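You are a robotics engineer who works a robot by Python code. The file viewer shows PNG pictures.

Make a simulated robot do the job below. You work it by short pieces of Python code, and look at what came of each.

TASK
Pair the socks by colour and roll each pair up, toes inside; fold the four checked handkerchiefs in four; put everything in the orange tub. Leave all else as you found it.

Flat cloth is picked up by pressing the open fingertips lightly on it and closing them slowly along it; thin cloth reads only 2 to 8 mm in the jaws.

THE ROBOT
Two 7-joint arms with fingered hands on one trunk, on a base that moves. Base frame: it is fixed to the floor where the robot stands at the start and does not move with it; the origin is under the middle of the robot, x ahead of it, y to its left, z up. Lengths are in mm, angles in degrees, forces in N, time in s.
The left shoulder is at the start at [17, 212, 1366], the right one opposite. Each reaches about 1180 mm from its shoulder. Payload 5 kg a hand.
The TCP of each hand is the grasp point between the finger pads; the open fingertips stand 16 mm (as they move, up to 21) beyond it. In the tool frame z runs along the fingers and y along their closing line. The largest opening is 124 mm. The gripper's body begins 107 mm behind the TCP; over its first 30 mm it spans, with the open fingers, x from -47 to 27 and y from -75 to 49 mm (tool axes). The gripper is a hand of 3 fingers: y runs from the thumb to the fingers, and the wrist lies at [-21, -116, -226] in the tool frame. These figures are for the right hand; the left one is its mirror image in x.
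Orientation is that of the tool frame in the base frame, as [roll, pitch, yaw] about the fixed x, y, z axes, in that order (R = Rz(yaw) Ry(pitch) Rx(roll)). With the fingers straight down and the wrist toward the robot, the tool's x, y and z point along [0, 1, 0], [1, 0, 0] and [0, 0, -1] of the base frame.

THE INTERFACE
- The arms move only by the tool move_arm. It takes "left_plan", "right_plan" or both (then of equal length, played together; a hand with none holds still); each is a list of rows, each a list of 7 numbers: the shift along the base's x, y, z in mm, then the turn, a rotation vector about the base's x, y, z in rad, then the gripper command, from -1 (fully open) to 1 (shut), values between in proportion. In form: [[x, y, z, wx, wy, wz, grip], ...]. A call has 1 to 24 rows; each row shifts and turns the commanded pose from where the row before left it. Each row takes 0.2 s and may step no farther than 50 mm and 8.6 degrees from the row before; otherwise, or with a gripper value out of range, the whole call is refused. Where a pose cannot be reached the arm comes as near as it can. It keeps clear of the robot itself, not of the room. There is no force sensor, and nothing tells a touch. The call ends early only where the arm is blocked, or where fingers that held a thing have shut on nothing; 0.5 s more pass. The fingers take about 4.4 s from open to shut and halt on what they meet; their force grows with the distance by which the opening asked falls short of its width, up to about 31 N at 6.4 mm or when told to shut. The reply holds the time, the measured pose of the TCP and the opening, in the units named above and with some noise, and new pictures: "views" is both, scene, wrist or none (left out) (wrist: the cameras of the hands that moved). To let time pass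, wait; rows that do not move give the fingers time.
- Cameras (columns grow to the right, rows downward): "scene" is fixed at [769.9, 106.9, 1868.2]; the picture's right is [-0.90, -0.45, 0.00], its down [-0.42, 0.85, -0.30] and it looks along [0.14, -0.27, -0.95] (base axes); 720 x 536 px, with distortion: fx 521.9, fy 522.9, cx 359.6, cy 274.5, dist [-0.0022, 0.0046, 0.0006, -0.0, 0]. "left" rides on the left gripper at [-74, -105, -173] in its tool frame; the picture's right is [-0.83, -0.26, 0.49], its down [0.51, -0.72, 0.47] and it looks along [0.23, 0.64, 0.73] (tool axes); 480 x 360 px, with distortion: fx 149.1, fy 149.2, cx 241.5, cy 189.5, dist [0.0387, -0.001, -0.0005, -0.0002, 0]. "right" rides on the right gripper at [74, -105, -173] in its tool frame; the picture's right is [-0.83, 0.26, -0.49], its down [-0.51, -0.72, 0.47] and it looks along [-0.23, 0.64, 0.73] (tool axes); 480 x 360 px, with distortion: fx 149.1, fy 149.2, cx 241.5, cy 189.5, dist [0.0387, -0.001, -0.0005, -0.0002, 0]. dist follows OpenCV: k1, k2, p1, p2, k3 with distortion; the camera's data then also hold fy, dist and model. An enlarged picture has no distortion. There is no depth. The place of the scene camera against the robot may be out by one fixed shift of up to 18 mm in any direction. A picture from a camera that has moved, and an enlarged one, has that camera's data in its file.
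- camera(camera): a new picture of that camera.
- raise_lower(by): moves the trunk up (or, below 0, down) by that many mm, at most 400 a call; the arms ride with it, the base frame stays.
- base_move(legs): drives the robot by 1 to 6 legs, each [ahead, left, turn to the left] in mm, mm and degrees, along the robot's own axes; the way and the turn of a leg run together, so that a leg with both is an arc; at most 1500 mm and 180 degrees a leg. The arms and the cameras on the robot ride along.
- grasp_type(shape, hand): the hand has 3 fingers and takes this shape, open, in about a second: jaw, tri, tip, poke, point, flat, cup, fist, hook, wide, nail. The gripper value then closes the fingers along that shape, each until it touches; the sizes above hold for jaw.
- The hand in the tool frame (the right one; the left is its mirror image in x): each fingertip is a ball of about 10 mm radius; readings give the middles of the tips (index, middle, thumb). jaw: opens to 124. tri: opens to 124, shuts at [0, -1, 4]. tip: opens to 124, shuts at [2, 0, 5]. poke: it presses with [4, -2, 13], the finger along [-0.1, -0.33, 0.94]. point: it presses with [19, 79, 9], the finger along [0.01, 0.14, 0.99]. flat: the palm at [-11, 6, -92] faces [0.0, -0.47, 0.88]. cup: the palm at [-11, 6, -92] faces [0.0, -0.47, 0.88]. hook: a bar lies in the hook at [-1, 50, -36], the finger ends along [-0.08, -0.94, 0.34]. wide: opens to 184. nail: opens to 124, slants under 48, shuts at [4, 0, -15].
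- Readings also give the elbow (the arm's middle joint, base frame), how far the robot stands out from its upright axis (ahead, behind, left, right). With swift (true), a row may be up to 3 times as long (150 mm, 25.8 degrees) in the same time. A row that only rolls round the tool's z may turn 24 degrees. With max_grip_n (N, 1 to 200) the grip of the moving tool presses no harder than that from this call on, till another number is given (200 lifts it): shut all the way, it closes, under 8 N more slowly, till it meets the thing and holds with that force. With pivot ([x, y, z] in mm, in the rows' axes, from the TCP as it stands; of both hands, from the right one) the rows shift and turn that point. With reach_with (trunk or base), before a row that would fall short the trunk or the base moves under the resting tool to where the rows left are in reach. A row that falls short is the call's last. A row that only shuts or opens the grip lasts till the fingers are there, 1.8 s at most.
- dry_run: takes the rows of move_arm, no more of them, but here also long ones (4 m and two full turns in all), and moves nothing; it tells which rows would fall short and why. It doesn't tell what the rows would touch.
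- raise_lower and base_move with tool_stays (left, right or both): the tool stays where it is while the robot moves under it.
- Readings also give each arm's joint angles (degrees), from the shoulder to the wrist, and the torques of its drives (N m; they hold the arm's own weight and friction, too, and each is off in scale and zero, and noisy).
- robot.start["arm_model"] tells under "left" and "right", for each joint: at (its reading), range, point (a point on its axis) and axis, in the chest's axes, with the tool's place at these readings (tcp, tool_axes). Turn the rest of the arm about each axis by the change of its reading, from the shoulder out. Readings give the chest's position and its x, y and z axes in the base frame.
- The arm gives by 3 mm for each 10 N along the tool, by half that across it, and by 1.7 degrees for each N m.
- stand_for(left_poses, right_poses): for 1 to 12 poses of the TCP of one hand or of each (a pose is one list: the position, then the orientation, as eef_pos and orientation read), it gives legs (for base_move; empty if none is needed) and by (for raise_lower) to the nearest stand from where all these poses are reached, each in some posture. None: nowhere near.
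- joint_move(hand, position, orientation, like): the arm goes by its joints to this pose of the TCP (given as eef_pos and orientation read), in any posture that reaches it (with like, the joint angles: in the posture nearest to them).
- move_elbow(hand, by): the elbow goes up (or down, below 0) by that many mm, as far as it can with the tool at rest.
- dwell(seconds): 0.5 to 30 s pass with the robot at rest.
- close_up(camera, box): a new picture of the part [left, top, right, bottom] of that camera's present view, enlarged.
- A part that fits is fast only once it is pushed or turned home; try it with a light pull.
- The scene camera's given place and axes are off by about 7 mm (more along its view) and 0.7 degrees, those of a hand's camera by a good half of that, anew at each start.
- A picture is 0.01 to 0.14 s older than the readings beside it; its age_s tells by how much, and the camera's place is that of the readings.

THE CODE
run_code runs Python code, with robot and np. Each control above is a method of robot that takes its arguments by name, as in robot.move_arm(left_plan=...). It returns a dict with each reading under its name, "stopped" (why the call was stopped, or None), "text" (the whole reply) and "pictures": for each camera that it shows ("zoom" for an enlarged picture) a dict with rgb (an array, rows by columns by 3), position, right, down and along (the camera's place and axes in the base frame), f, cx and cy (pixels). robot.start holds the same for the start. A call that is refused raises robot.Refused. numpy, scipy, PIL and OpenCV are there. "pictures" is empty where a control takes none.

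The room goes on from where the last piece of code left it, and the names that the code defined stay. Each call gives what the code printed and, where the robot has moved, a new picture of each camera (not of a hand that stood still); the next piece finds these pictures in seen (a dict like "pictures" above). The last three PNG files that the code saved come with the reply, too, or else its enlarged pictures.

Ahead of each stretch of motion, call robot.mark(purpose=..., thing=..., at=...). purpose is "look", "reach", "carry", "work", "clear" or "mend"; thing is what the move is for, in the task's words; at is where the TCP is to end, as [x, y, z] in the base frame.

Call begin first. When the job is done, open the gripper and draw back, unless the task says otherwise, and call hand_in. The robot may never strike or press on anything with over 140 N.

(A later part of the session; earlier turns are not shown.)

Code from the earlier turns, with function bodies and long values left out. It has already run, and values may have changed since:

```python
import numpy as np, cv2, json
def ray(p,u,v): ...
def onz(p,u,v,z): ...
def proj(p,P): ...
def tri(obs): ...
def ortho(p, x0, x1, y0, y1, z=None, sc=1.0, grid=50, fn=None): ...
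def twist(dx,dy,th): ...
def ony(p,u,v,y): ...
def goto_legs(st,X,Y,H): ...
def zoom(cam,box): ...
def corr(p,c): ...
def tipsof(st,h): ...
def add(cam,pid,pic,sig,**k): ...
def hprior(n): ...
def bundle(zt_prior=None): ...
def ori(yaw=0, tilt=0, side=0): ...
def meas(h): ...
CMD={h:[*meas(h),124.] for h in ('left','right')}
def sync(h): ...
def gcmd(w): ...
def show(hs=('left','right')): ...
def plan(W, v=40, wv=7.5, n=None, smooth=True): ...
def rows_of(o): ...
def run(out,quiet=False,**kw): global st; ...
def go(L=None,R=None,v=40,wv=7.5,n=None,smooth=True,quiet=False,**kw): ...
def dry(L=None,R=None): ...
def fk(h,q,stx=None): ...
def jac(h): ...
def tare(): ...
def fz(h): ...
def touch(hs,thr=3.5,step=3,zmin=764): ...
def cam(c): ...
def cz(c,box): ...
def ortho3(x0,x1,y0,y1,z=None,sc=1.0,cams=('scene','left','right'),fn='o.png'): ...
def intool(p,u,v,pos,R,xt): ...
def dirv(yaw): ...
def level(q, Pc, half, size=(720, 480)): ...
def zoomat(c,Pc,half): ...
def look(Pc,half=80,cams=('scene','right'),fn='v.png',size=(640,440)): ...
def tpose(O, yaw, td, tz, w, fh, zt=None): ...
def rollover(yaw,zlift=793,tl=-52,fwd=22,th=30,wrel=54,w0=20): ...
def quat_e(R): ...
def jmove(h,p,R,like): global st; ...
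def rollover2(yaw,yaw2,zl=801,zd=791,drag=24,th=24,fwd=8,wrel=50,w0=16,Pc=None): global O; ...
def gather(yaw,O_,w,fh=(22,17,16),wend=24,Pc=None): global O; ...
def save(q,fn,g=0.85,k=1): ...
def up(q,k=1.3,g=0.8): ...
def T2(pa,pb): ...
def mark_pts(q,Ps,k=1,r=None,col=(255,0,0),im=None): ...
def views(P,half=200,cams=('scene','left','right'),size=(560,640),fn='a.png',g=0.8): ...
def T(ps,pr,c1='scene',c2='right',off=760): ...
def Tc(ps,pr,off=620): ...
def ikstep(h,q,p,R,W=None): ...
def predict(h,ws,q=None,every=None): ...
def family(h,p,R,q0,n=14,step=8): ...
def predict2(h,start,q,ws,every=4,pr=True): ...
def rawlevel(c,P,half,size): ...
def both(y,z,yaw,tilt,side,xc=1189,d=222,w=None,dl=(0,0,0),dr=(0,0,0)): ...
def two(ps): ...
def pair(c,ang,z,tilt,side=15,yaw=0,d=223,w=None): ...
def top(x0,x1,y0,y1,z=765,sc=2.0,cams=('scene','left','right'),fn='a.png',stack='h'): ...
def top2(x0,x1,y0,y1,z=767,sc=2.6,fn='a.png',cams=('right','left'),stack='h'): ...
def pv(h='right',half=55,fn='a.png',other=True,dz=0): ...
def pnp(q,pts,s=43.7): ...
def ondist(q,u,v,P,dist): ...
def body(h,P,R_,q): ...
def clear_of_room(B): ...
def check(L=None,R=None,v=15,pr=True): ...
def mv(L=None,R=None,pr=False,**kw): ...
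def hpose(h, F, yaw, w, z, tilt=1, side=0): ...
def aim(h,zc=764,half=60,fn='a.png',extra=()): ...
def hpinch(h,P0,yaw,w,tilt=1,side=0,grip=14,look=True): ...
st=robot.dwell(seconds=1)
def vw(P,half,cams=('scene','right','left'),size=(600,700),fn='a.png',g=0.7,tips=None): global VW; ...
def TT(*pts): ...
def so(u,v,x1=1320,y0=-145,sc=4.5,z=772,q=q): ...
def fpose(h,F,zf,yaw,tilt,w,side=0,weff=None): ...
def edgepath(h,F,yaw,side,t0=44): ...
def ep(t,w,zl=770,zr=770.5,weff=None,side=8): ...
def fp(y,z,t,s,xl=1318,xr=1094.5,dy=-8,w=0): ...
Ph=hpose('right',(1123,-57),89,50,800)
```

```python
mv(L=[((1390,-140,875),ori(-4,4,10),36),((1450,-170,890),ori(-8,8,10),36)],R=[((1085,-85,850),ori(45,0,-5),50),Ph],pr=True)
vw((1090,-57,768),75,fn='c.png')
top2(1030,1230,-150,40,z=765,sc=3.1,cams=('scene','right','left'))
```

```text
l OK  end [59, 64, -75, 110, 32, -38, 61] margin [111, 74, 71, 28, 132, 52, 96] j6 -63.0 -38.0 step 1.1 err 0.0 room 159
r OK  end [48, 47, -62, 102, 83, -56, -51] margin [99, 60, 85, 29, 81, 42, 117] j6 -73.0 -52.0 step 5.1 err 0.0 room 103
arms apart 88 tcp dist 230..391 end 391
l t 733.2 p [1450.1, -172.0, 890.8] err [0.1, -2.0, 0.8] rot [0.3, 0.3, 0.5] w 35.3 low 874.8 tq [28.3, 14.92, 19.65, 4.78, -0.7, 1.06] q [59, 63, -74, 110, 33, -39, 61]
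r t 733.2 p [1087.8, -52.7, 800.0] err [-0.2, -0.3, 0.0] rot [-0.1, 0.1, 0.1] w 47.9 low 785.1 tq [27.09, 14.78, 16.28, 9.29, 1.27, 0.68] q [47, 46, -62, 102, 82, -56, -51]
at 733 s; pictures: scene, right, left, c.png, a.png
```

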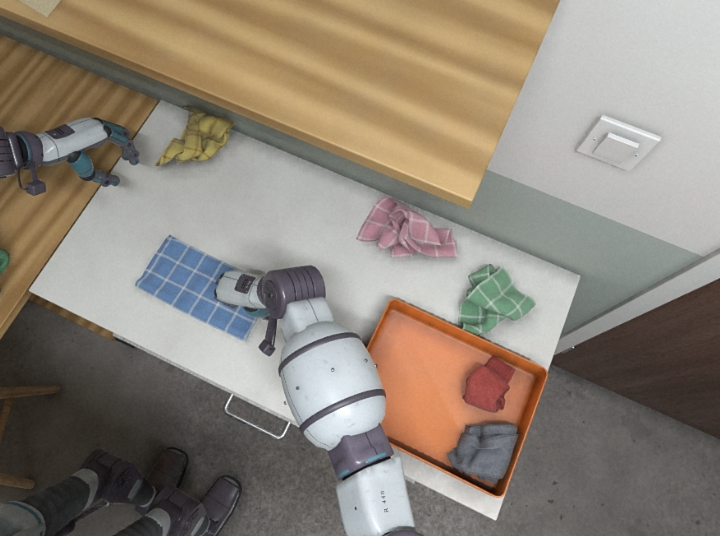

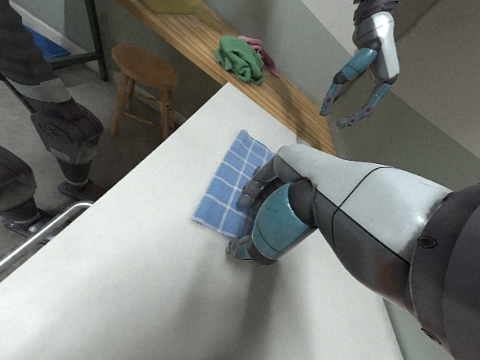

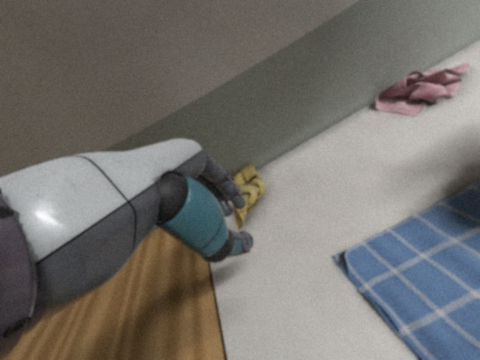

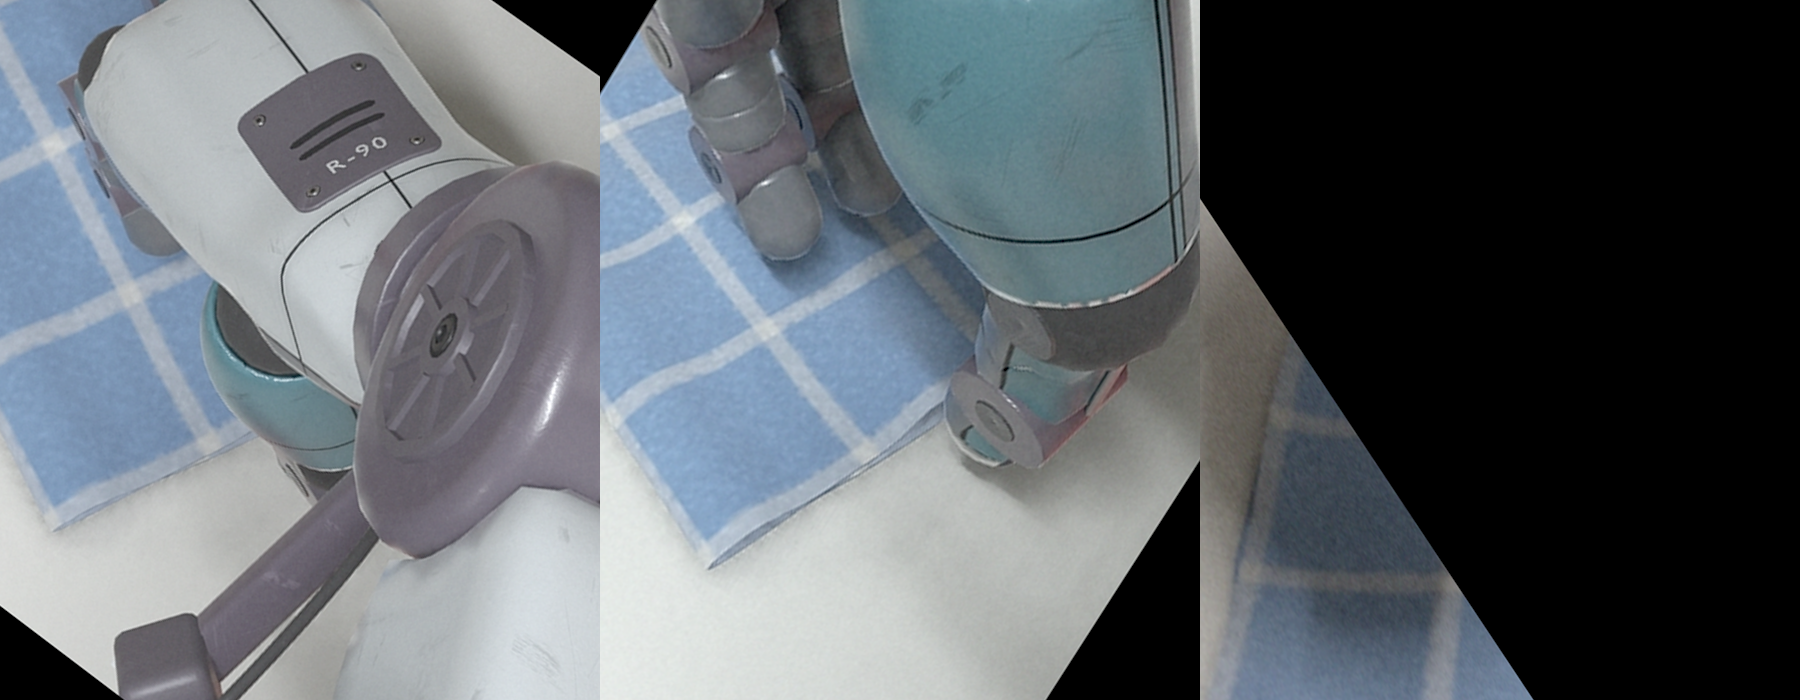

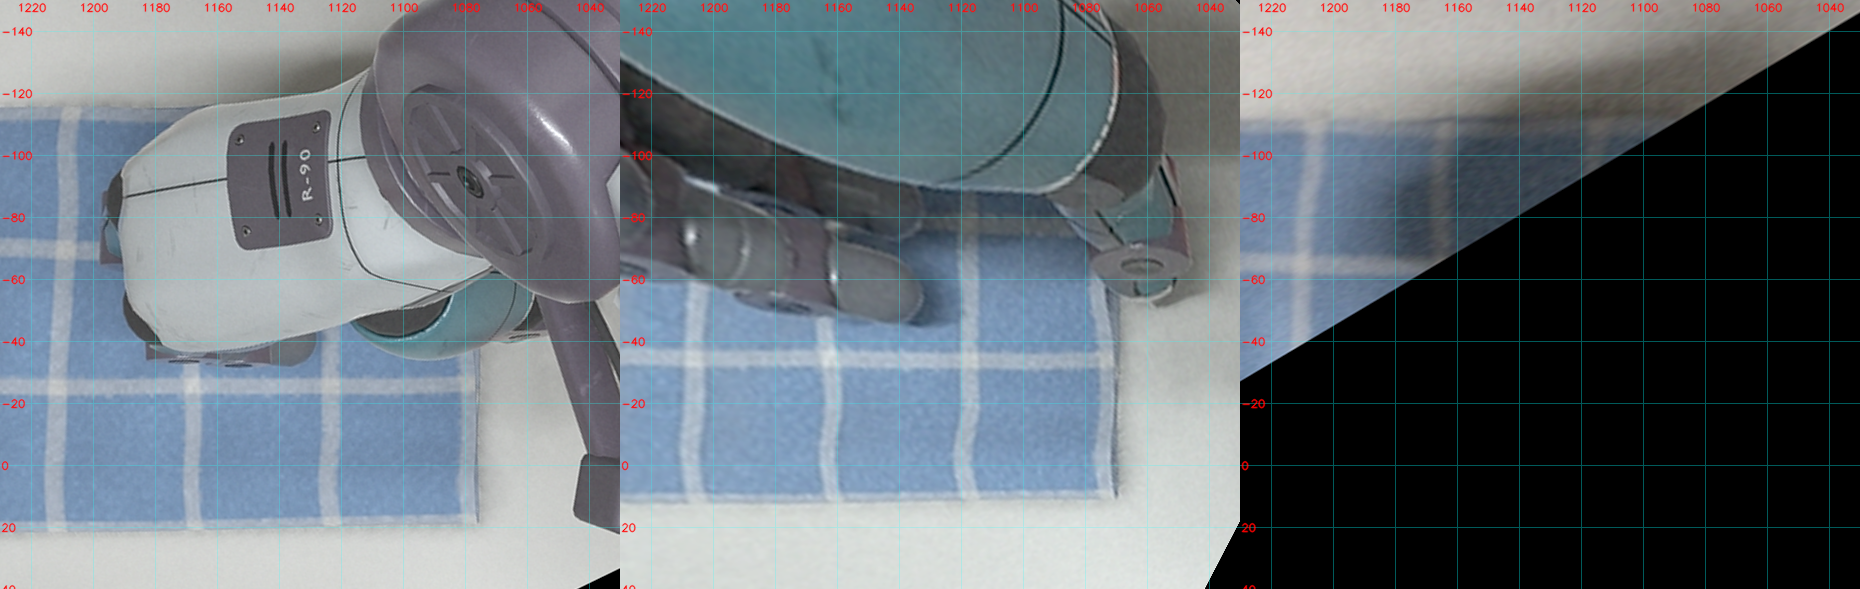

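```python
tare()
P0=np.array([1087.5,-52.4,776.5])
go(R=[(P0,ori(89,1,0),50)],v=9); print(fz('right'),tipsof(st,'right'))
```

```text
r t 734.3 p [1087.1, -52.7, 778.8] err [-0.4, -0.3, 2.3] rot [-0.1, 0.2, -0.1] w 48.8 low 764.0 tq [25.76, 13.53, 12.82, 8.57, 0.74, 0.37] q [46, 46, -62, 100, 82, -55, -52]
5.1 [[1121.63328653  -44.26912636  774.36350466]
 [1120.65714254  -69.35568206  774.00037092]
 [1050.96381738  -51.61271912  774.99419841]]
at 734 s; pictures: scene, right
```

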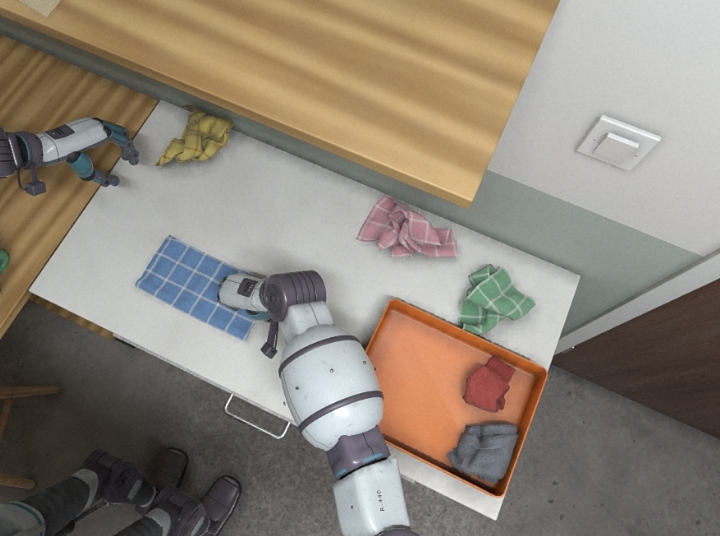

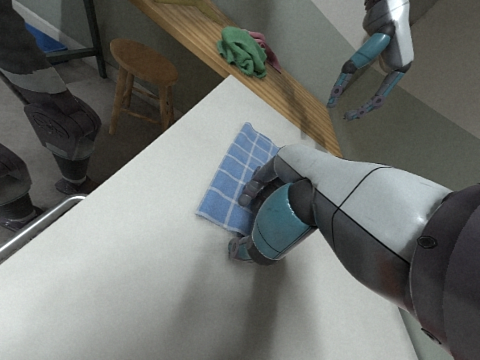

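```python
d=dirv(89); P0=np.array([1087.5,-52.4,775.5])
go(R=[(P0,ori(89,3,0),50),(P0+d*22,None,0),(None,None,0)],n=[1,12,2],max_grip_n=14); print(fz('right'),st['right_fingertips'])
vw((1108,-55,775),60,cams=('scene','right'),size=(900,750),fn='c.png')
```

```text
r t 737.5 p [1108.7, -53.0, 776.1] err [-0.8, -0.2, 0.6] rot [-0.1, 0.0, -0.1] w 11.0 low 763.2 tq [27.79, 13.15, 14.24, 8.98, 0.87, 0.6] q [46, 44, -62, 99, 83, -54, -53]
2.1 [[8.3, 10.1, 3.4], [-14.2, 9.8, 3.2], [-0.3, -7.5, 0.1]]
at 738 s; pictures: scene, right, c.png
```

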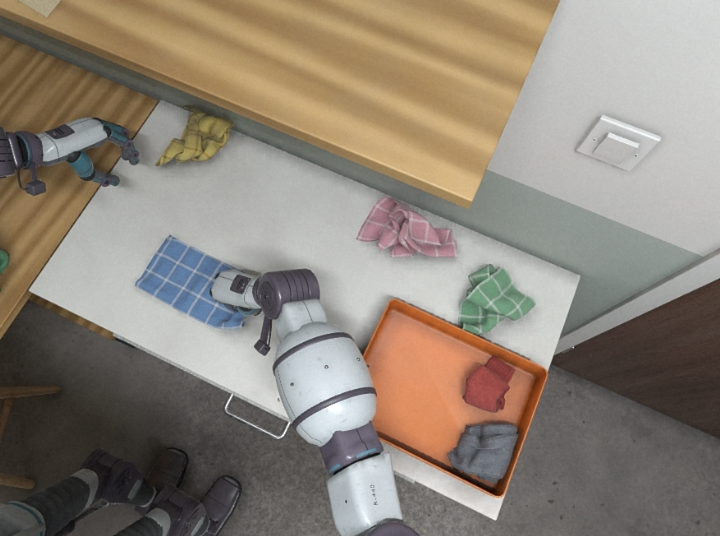

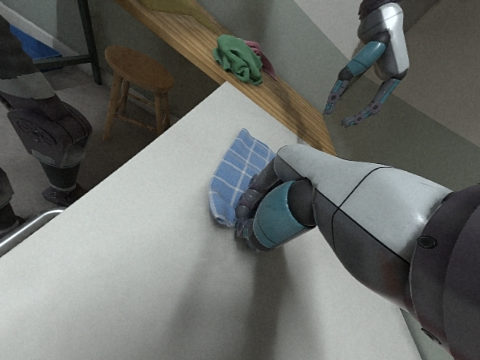

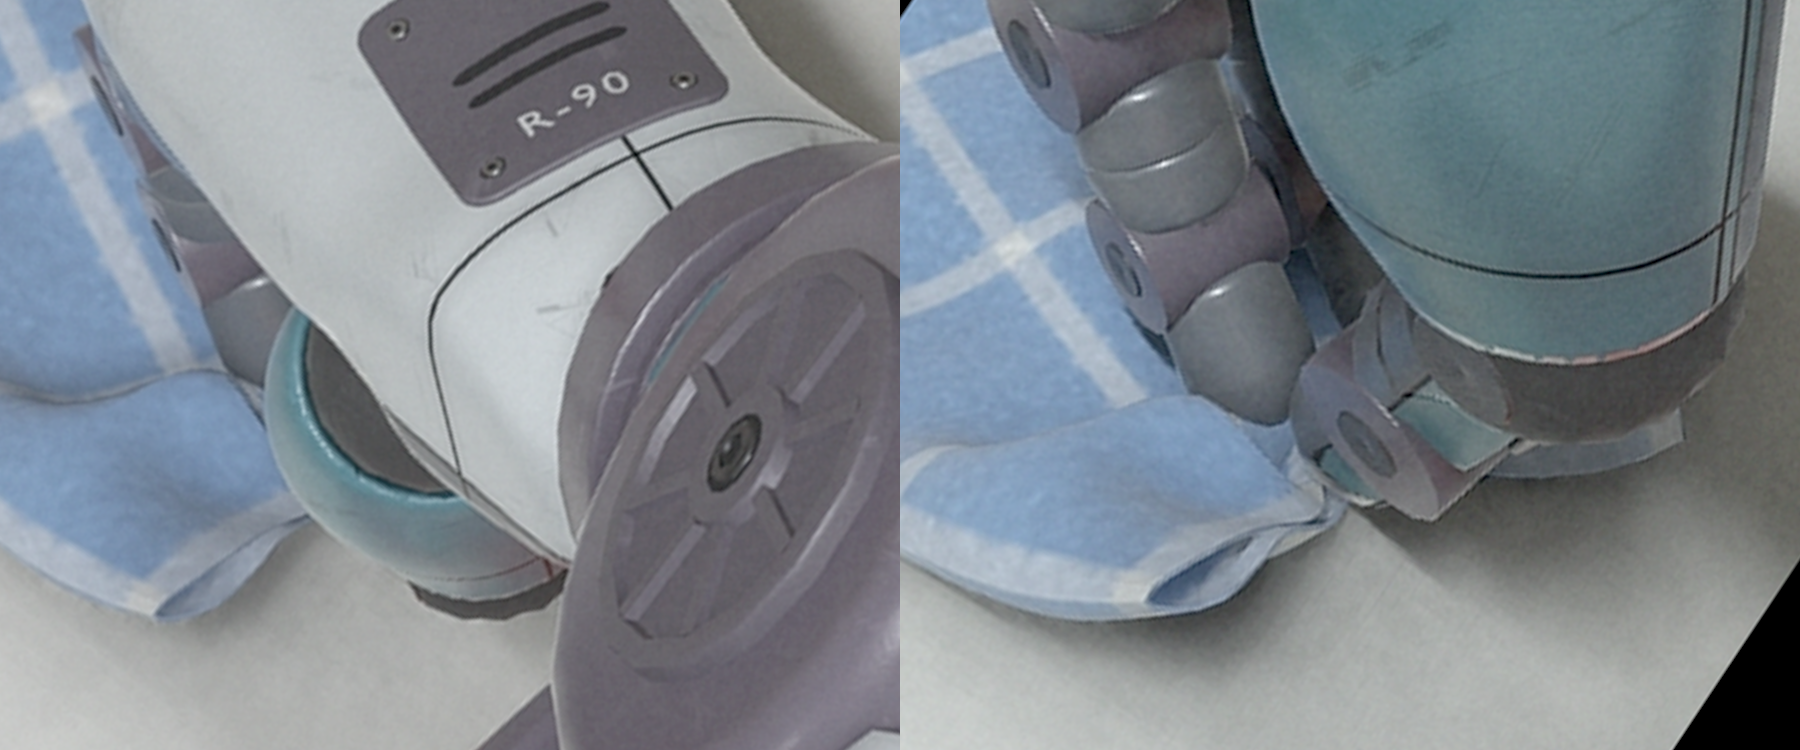

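```python
robot.mark(purpose='work',thing='blue handkerchief',at=[1295,-55,795])
mv(R=[((1112,-53,790),ori(89,3,0),0),((1128,-53,818),ori(89,1,0),0)],v=12); print(st['right_fingertips'])
vw((1122,-55,800),65,cams=('scene','right'),size=(900,750),fn='c.png')
```

```text
!!  stopped in row 5 (right hand): the held thing left the tool; the commanded pose is now the measured one {'stopped in row 5 (right hand)': 'the held thing left the tool; the commanded pose is now the measured one'}
r t 739.1 p [1127.1, -52.7, 818.5] err [-0.9, 0.3, 0.5] rot [-0.2, 0.0, -0.2] w 0.0 low 803.9 tq [30.04, 10.97, 16.12, 9.8, 1.13, 0.78] q [49, 44, -63, 103, 79, -57, -45]
Traceback (most recent call last):
  File "code219", line 3, in <module>
    mv(R=[((1112,-53,790),ori(89,3,0),0),((1128,-53,818),ori(89,1,0),0)],v=12); print(st['right_fingertips'])
    ~~^^^^^^^^^^^^^^^^^^^^^^^^^^^^^^^^^^^^^^^^^^^^^^^^^^^^^^^^^^^^^^^^^^^^^^^^
  File "code173", line 36, in mv
    r_=go(L=L,R=R,**kw); assert r_,'stopped'
                                ^^
AssertionError: stopped
at 739 s; pictures: scene, right
```

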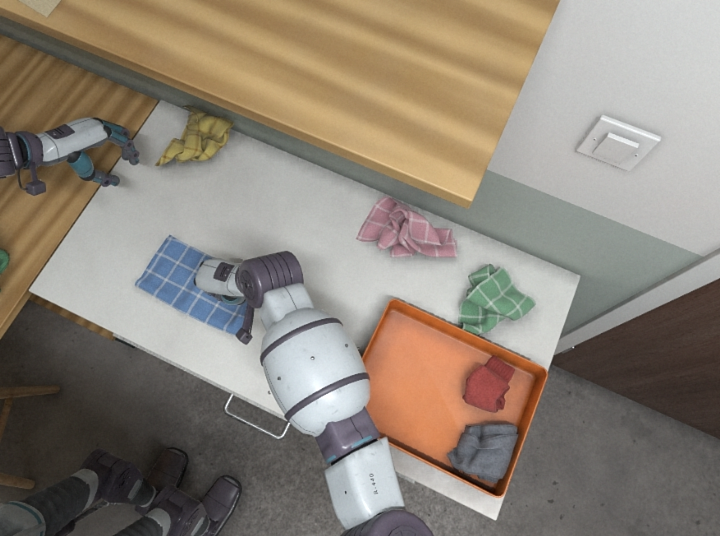

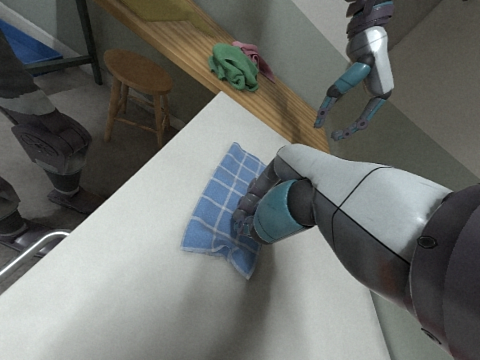

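```python
sync('right'); CMD['right'][2]=0
vw((1100,-55,770),85,cams=('scene','right'),size=(900,750),fn='c.png')
top2(1030,1230,-150,40,z=765,sc=4.5,cams=('scene','right'))
```

```text
at 740 s; pictures: c.png, a.png
```

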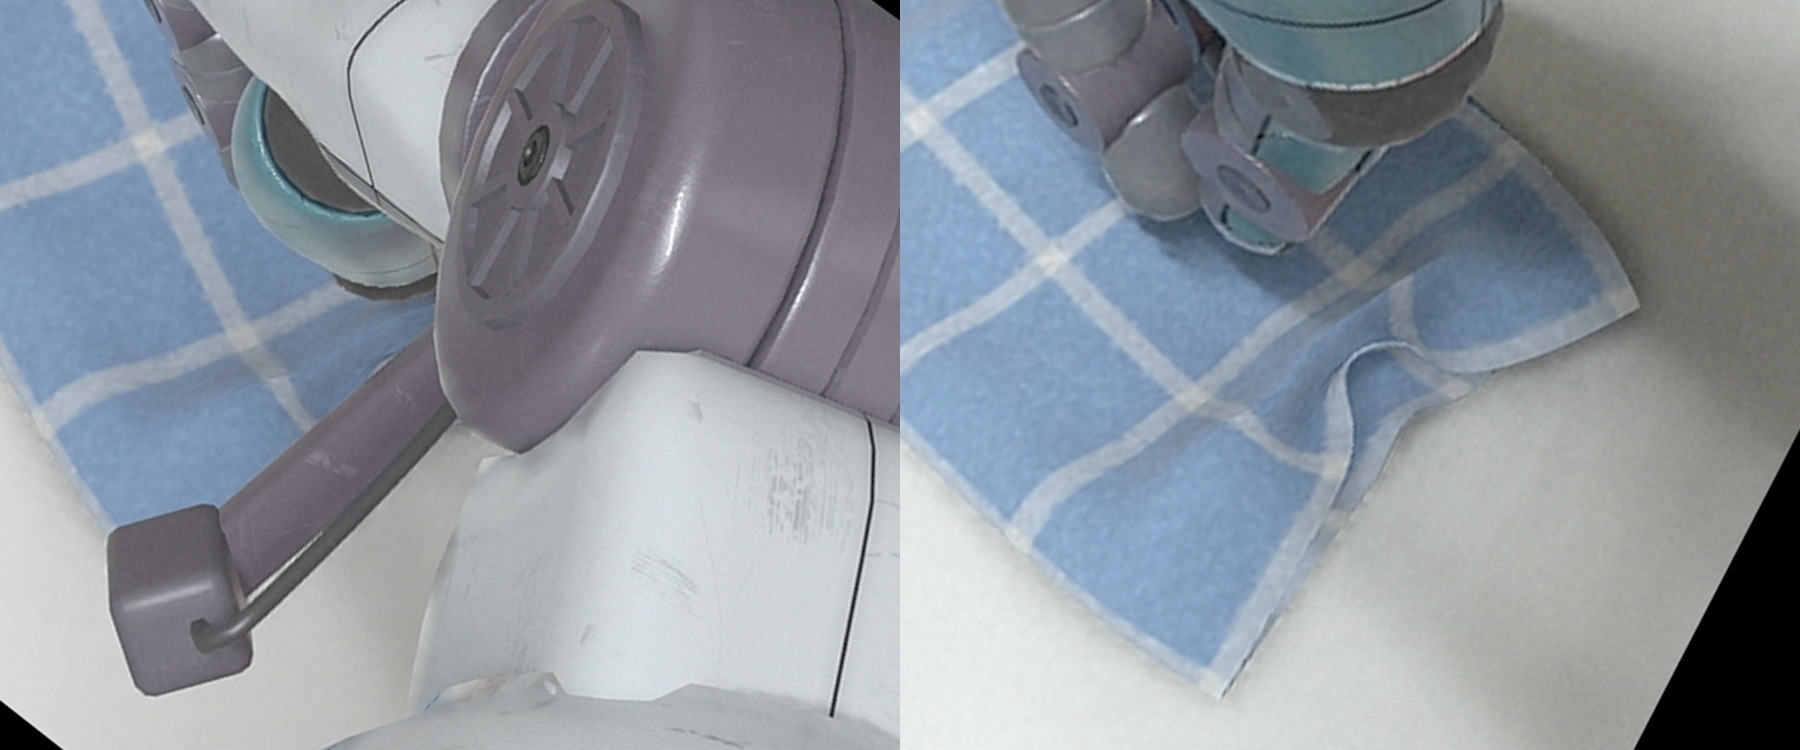

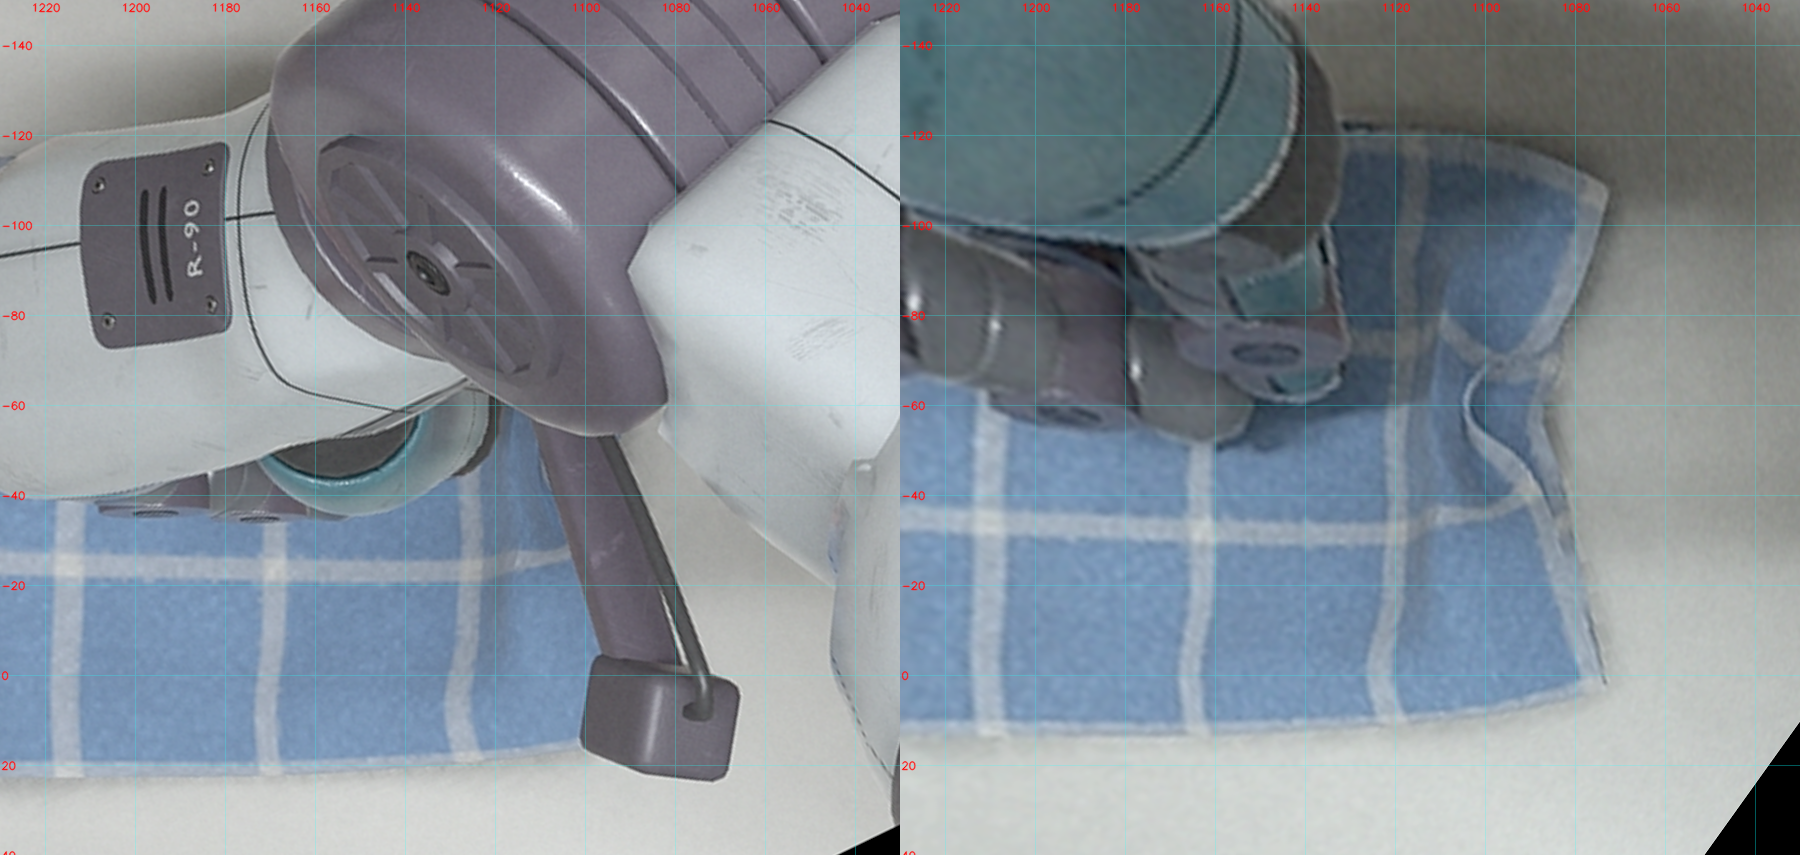

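```python
robot.mark(purpose='mend',thing='blue handkerchief',at=[1165,-55,777])
Fx=1234
def tp(w,z,yaw=90): return ((Fx-w/2-10.5,-55,z),ori(yaw,1,0),w)
# feasibility of what follows
Rp=[tp(85,797),tp(85,777),tp(120,777),((1178,-15,777),ori(45,1,0),120),((1195,38,777),ori(0,1,0),120),fpose('right',(1195,80),810,0,25,50,0),fpose('right',(1195,108),780,0,48,38,0),fpose('right',(1195,112),767,0,59,12,0)]
check(R=Rp)
mv(R=[((1160,-54,815),ori(90,1,0),50),tp(85,797)],n=[9,7],quiet=True)
tare(); go(R=[tp(85,777)],v=9); print(fz('right'),tipsof(st,'right'))
go(R=[tp(120,777)],n=[9]); print(fz('right'),tipsof(st,'right'))
vw((1100,-55,770),85,cams=('scene','right'),size=(900,750),fn='c.png')
top2(1030,1370,-150,40,z=765,sc=2.7,cams=('scene','right'))
```

```text
r OK  end [0, 27, -66, 103, -101, -71, 109] margin [64, 46, 81, 17, 63, 32, 63] j6 -83.0 -50.0 step 6.8 err 0.0 room 80
arms apart 204
r t 744.5 p [1181.2, -54.1, 777.9] err [0.2, 0.9, 0.9] rot [-0.1, 0.2, -0.1] w 81.4 low 763.0 tq [29.53, 8.95, 14.18, 9.91, 0.8, 0.62] q [48, 37, -65, 98, 75, -56, -45]
2.6 [[1234.58895365  -45.00165545  773.02868045]
 [1234.03943728  -70.20001048  773.46564205]
 [1128.65179378  -53.71532681  773.86539353]]
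r t 747.0 p [1164.4, -54.5, 777.0] err [0.9, 0.5, 0.0] rot [-0.1, 0.0, -0.2] w 116.3 low 763.5 tq [29.98, 9.75, 14.15, 9.6, 0.74, 0.67] q [48, 38, -65, 98, 77, -56, -46]
2.7 [[1235.19349809  -46.25242836  773.91970942]
 [1234.10604257  -70.34842397  774.14428869]
 [1092.55220616  -53.55522893  773.54429058]]
at 747 s; pictures: scene, right, c.png, a.png
```

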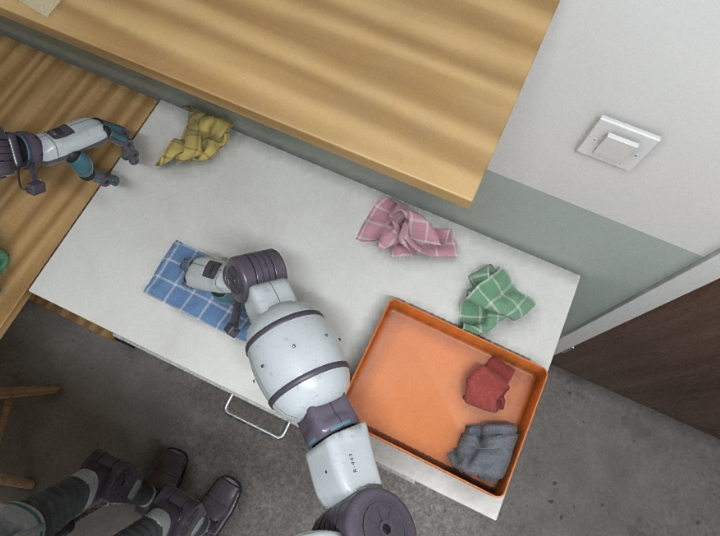

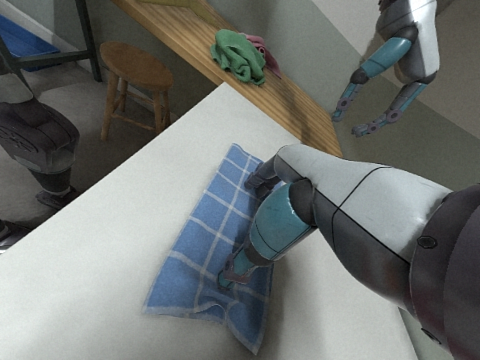

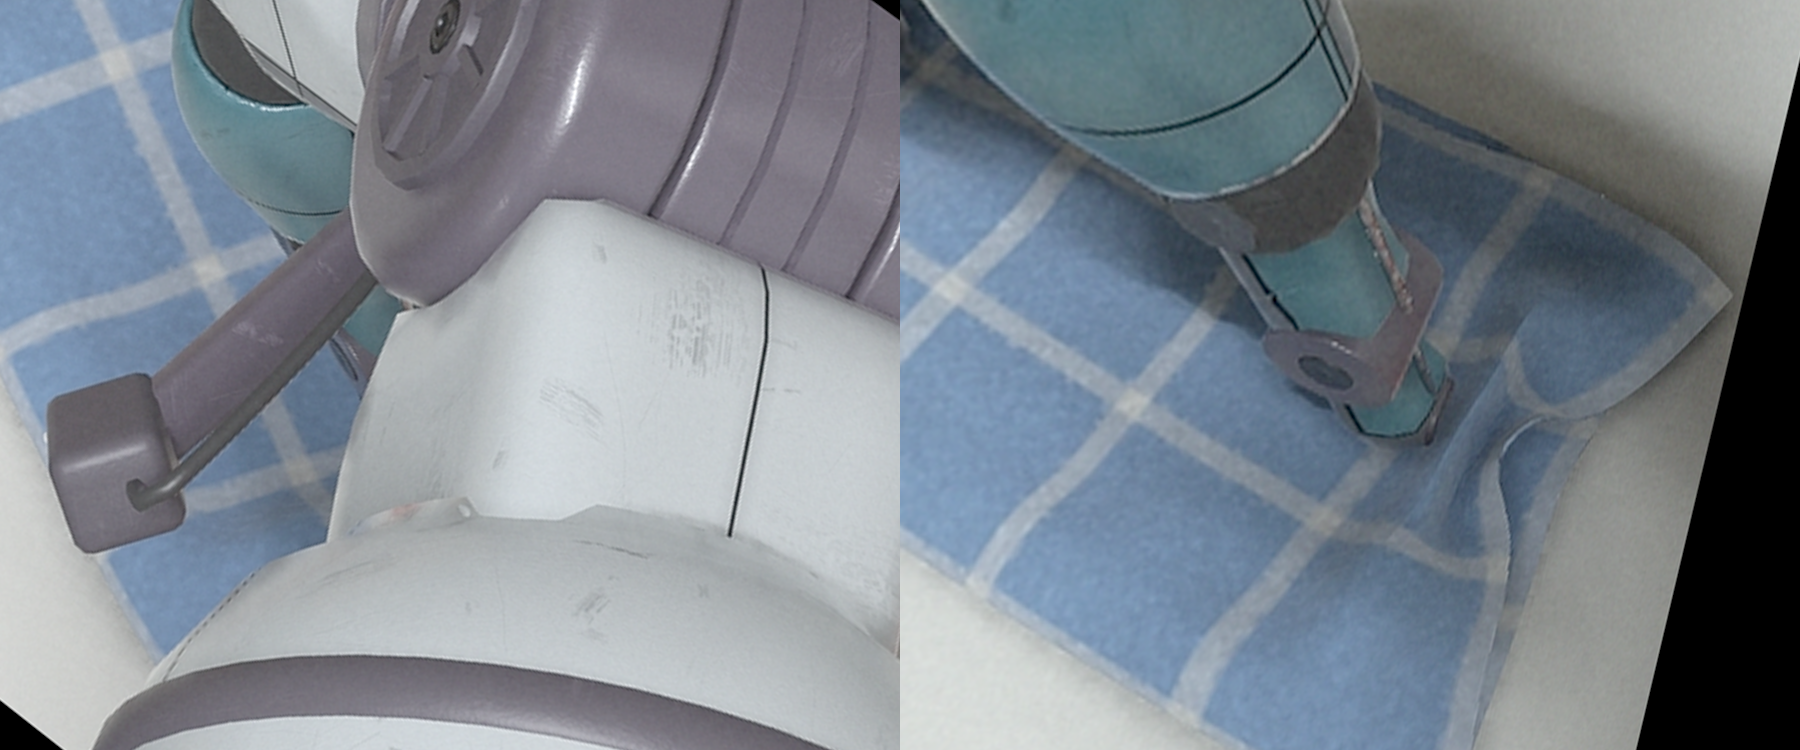

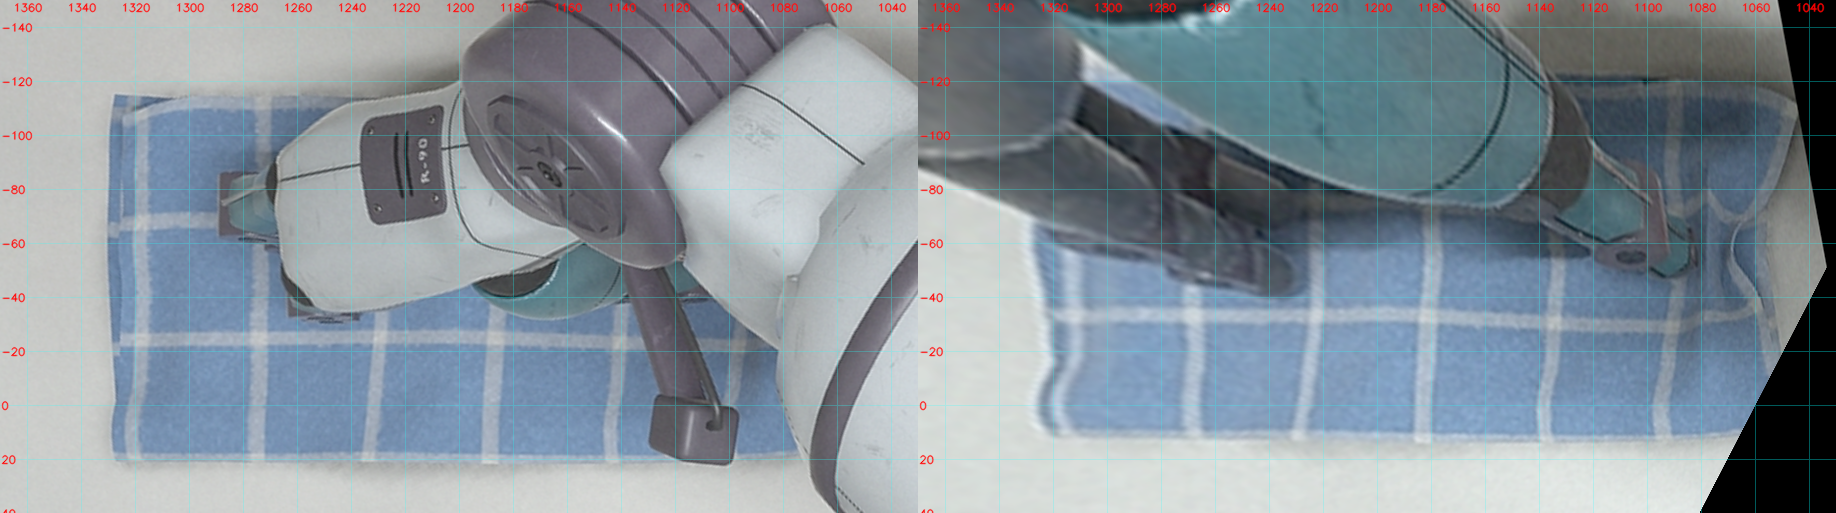

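```python
robot.mark(purpose='work',thing='blue handkerchief',at=[1190,21,776])
mv(R=[((1163.5,-55,776),ori(90,.4,0),120),((1165,-22,775.6),ori(47,.4,0),120),((1190,21,775.2),ori(0,.4,0),120)],n=[1,9,9]); print(fz('right'),tipsof(st,'right'))
top2(1060,1320,-170,170,z=765,sc=2.4,cams=('scene','right','left'))
```

```text
r t 751.2 p [1190.9, 21.7, 775.6] err [0.9, 0.7, 0.4] rot [-0.2, 0.1, -0.2] w 117.2 low 762.0 tq [15.68, 3.1, 6.68, 15.1, -0.72, 0.87] q [15, 23, -48, 120, -10, -82, 53]
1.6 [[1199.95306151  -47.5669744   772.60862331]
 [1175.05080234  -47.98421314  772.25734041]
 [1190.7371943    91.46679799  771.96993214]]
at 751 s; pictures: scene, right, a.png
```

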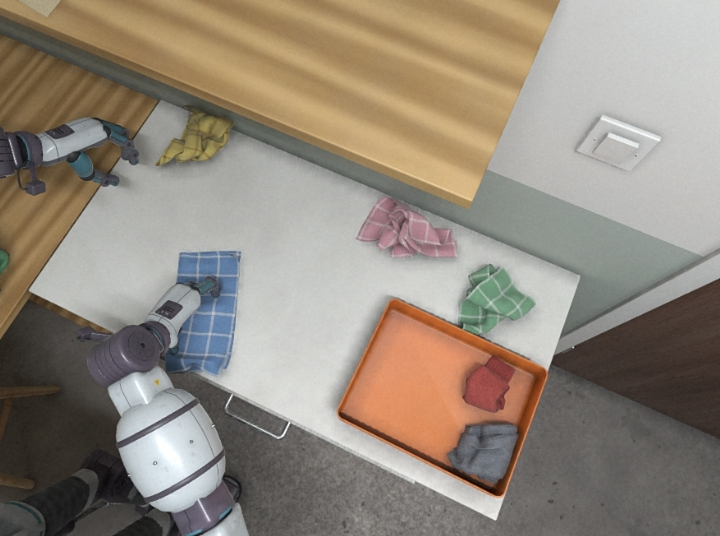

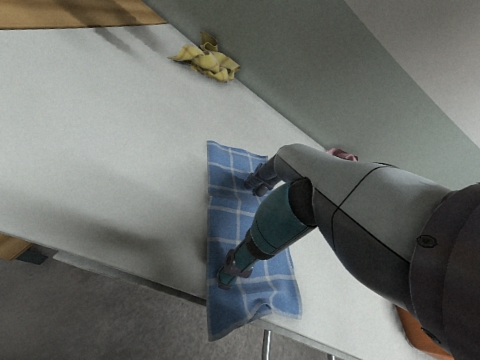

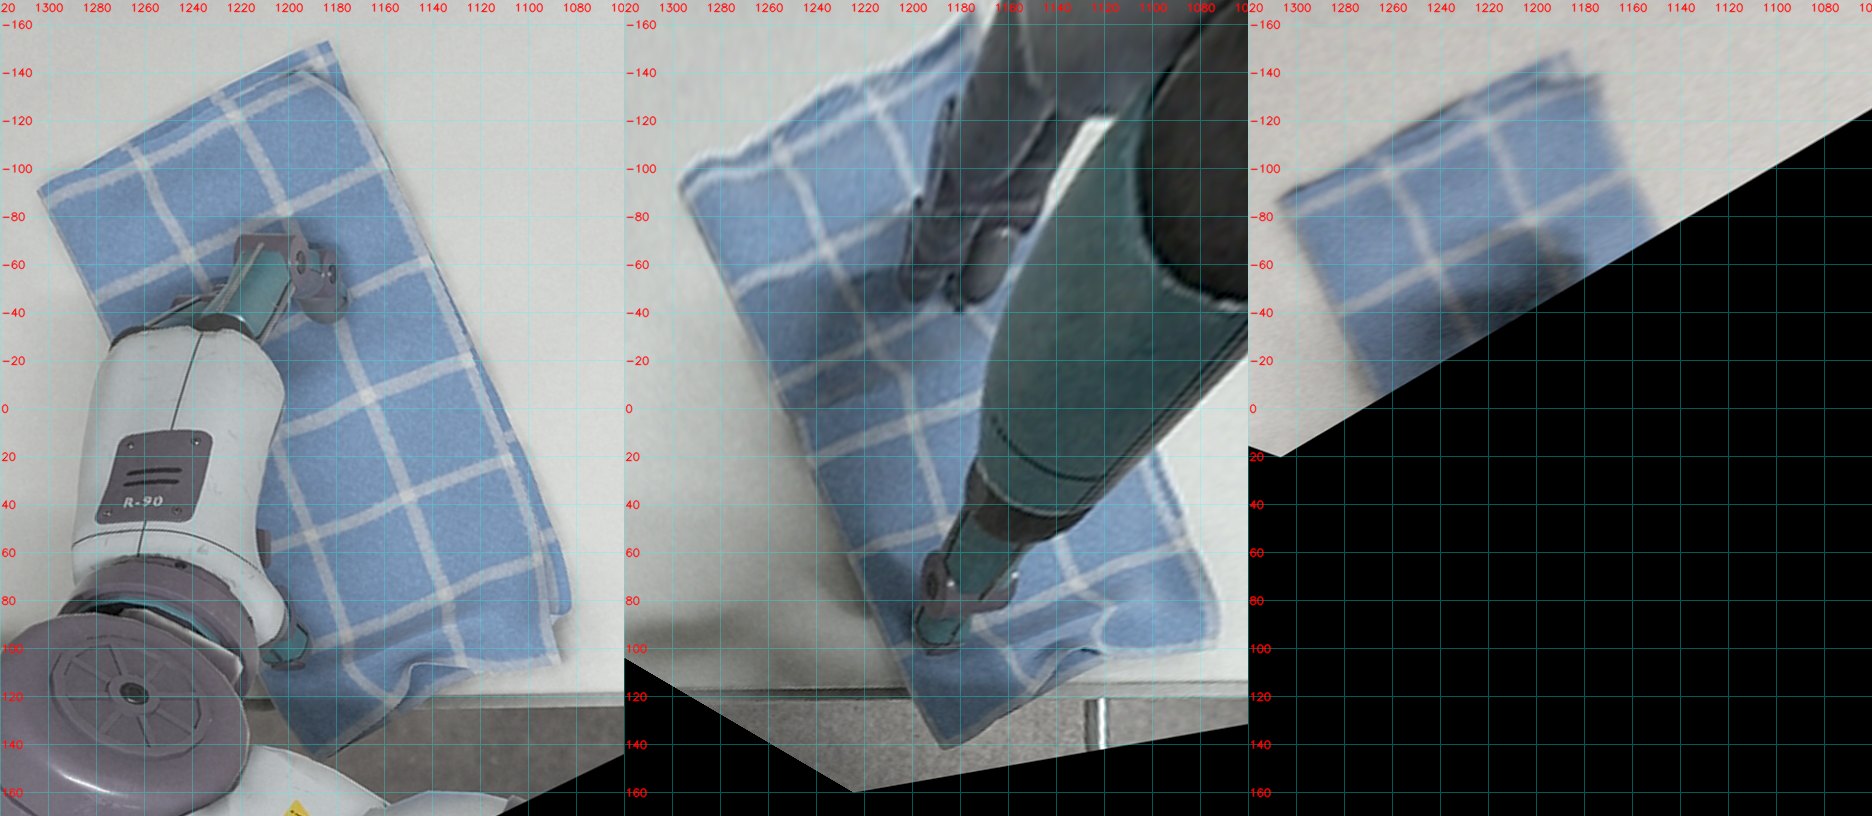

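```python
tare()
mv(R=[((1190,21,772.8),ori(0,1,0),120)],n=[2],quiet=True); print(fz('right'),tipsof(st,'right'),st['right_eef_pos'])
mv(R=[((1192,24,772.6),ori(-23.5,1,0),120)],n=[6],pr=True); print(fz('right'),tipsof(st,'right'))
top2(1060,1320,-170,170,z=765,sc=2.4,cams=('scene','right','left'))
```

```text
1.9 [[1199.25818684  -47.79031893  771.62914488]
 [1174.35656673  -48.21098545  771.23881732]
 [1190.04341067   91.23243556  769.76055296]] [1190.2, 21.5, 774.0]
r OK  end [12, 14, -46, 117, -25, -94, 66] margin [78, 37, 99, 24, 139, 21, 106] j6 -94.0 -81.0 step 2.5 err 0.0 room 76
arms apart 161
r t 753.7 p [1191.8, 25.1, 774.0] err [-0.2, 1.1, 1.4] rot [-0.3, 0.0, -0.0] w 115.0 low 759.5 tq [12.11, -1.52, 3.49, 13.64, -0.49, 0.41] q [12, 14, -46, 117, -25, -94, 67]
4.6 [[1172.71224793  -42.13104631  771.88715063]
 [1149.4611148   -32.1623429   770.54559913]
 [1219.23963775   89.1903606   769.51647925]]
at 754 s; pictures: scene, right, a.png
```

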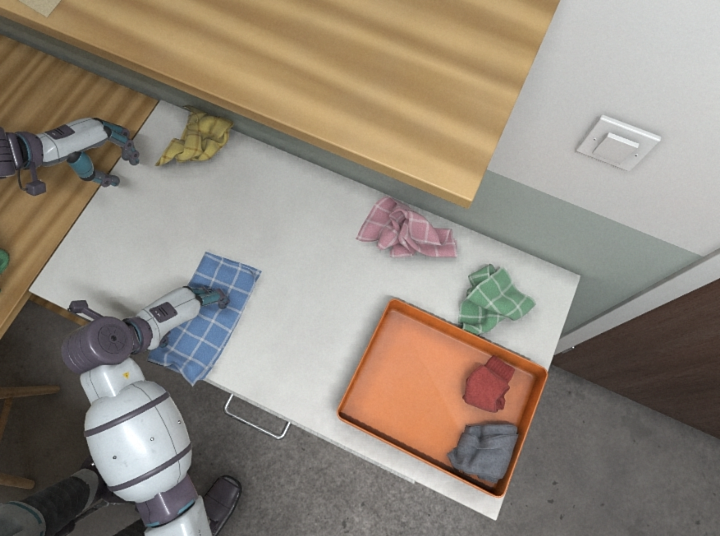

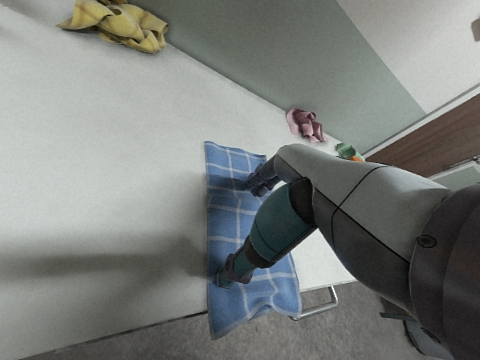

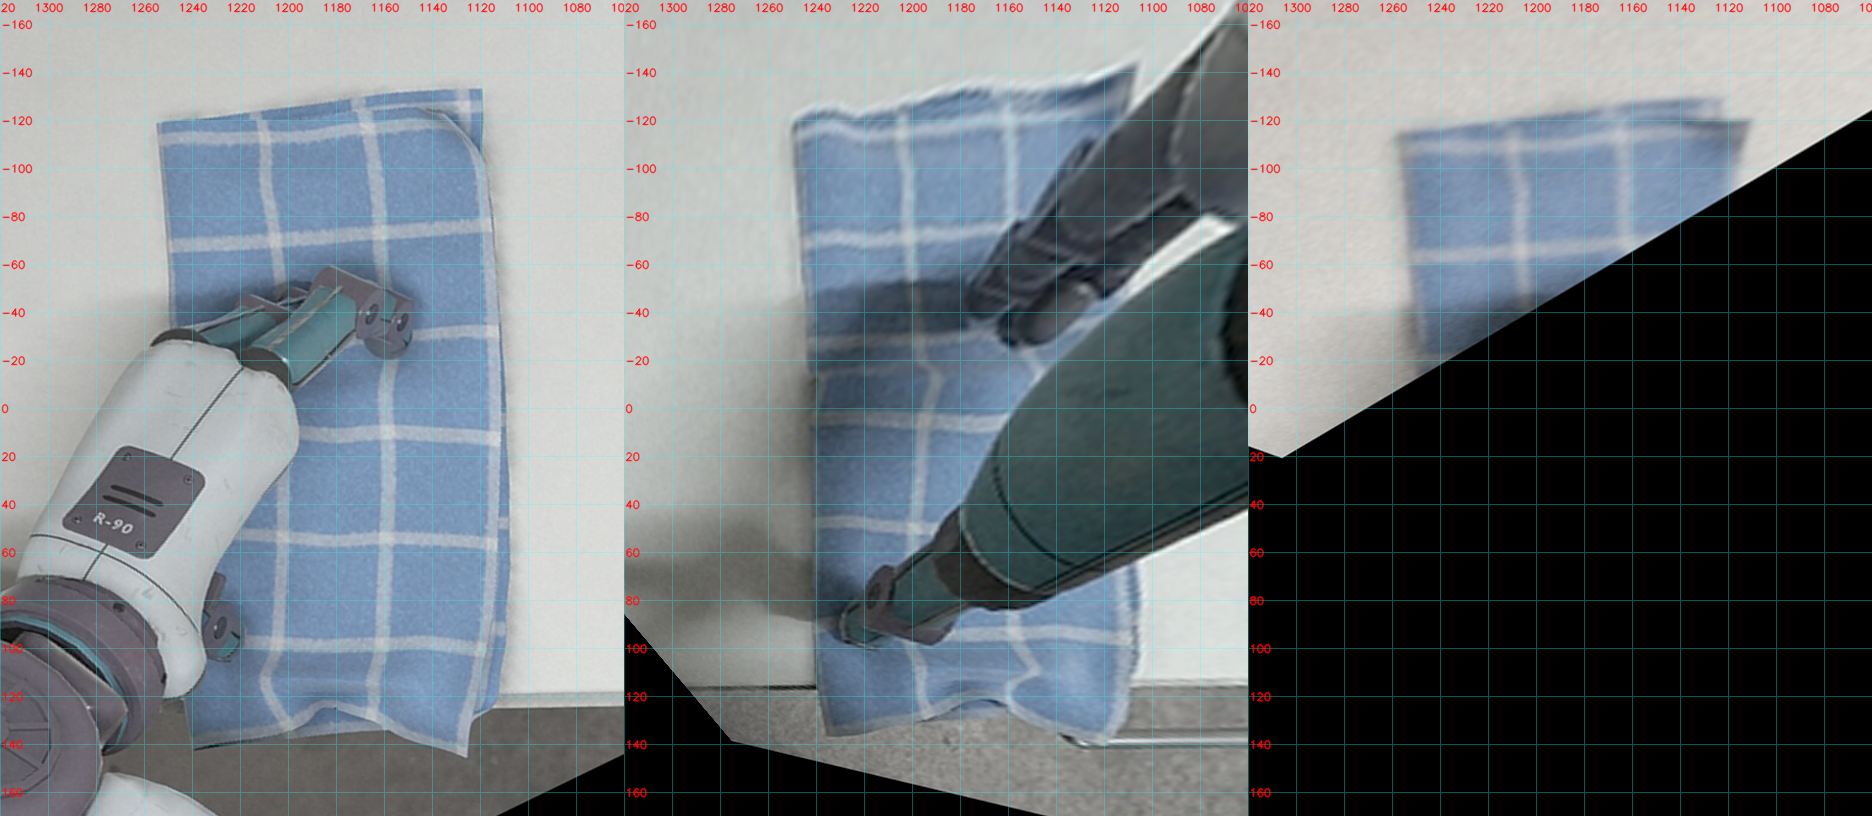

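```python
robot.mark(purpose='reach',thing='blue handkerchief',at=[1173,126,757])
mv(R=[((1192,27,805),ori(-21,3,0),112),fpose('right',(1176,55),825,-8,24,70,0),fpose('right',(1171,101),790,0,47,40,0)],n=[3,7,7],quiet=True)
tare()
mv(R=[fpose('right',(1171,101),767.5,0,47,40,0),fpose('right',(1171,110),767.5,0,49,38,0)],n=[3,3])
print(fz('right'),st['right_fingertips'],tipsof(st,'right'))
vw((1175,125,760),75,cams=('scene','right'),size=(900,750),fn='c.png')
```

```text
r t 759.6 p [1175.6, 133.9, 749.7] err [0.3, 0.8, 1.2] rot [0.2, -0.1, 0.1] w 36.5 low 714.8 tq [0.71, 6.6, 2.79, 14.25, -0.97, -0.23] q [2, 33, -70, 110, -86, -72, 103]
3.3 [[8.0, 29.6, 5.8], [-14.9, 29.1, 5.2], [-0.4, -29.3, 4.3]] [[1183.60941814  110.05272825  768.16501696]
 [1160.70809198  110.79355272  768.14405513]
 [1175.21538431  149.96357026  724.82121825]]
at 761 s; pictures: scene, right, c.png
```

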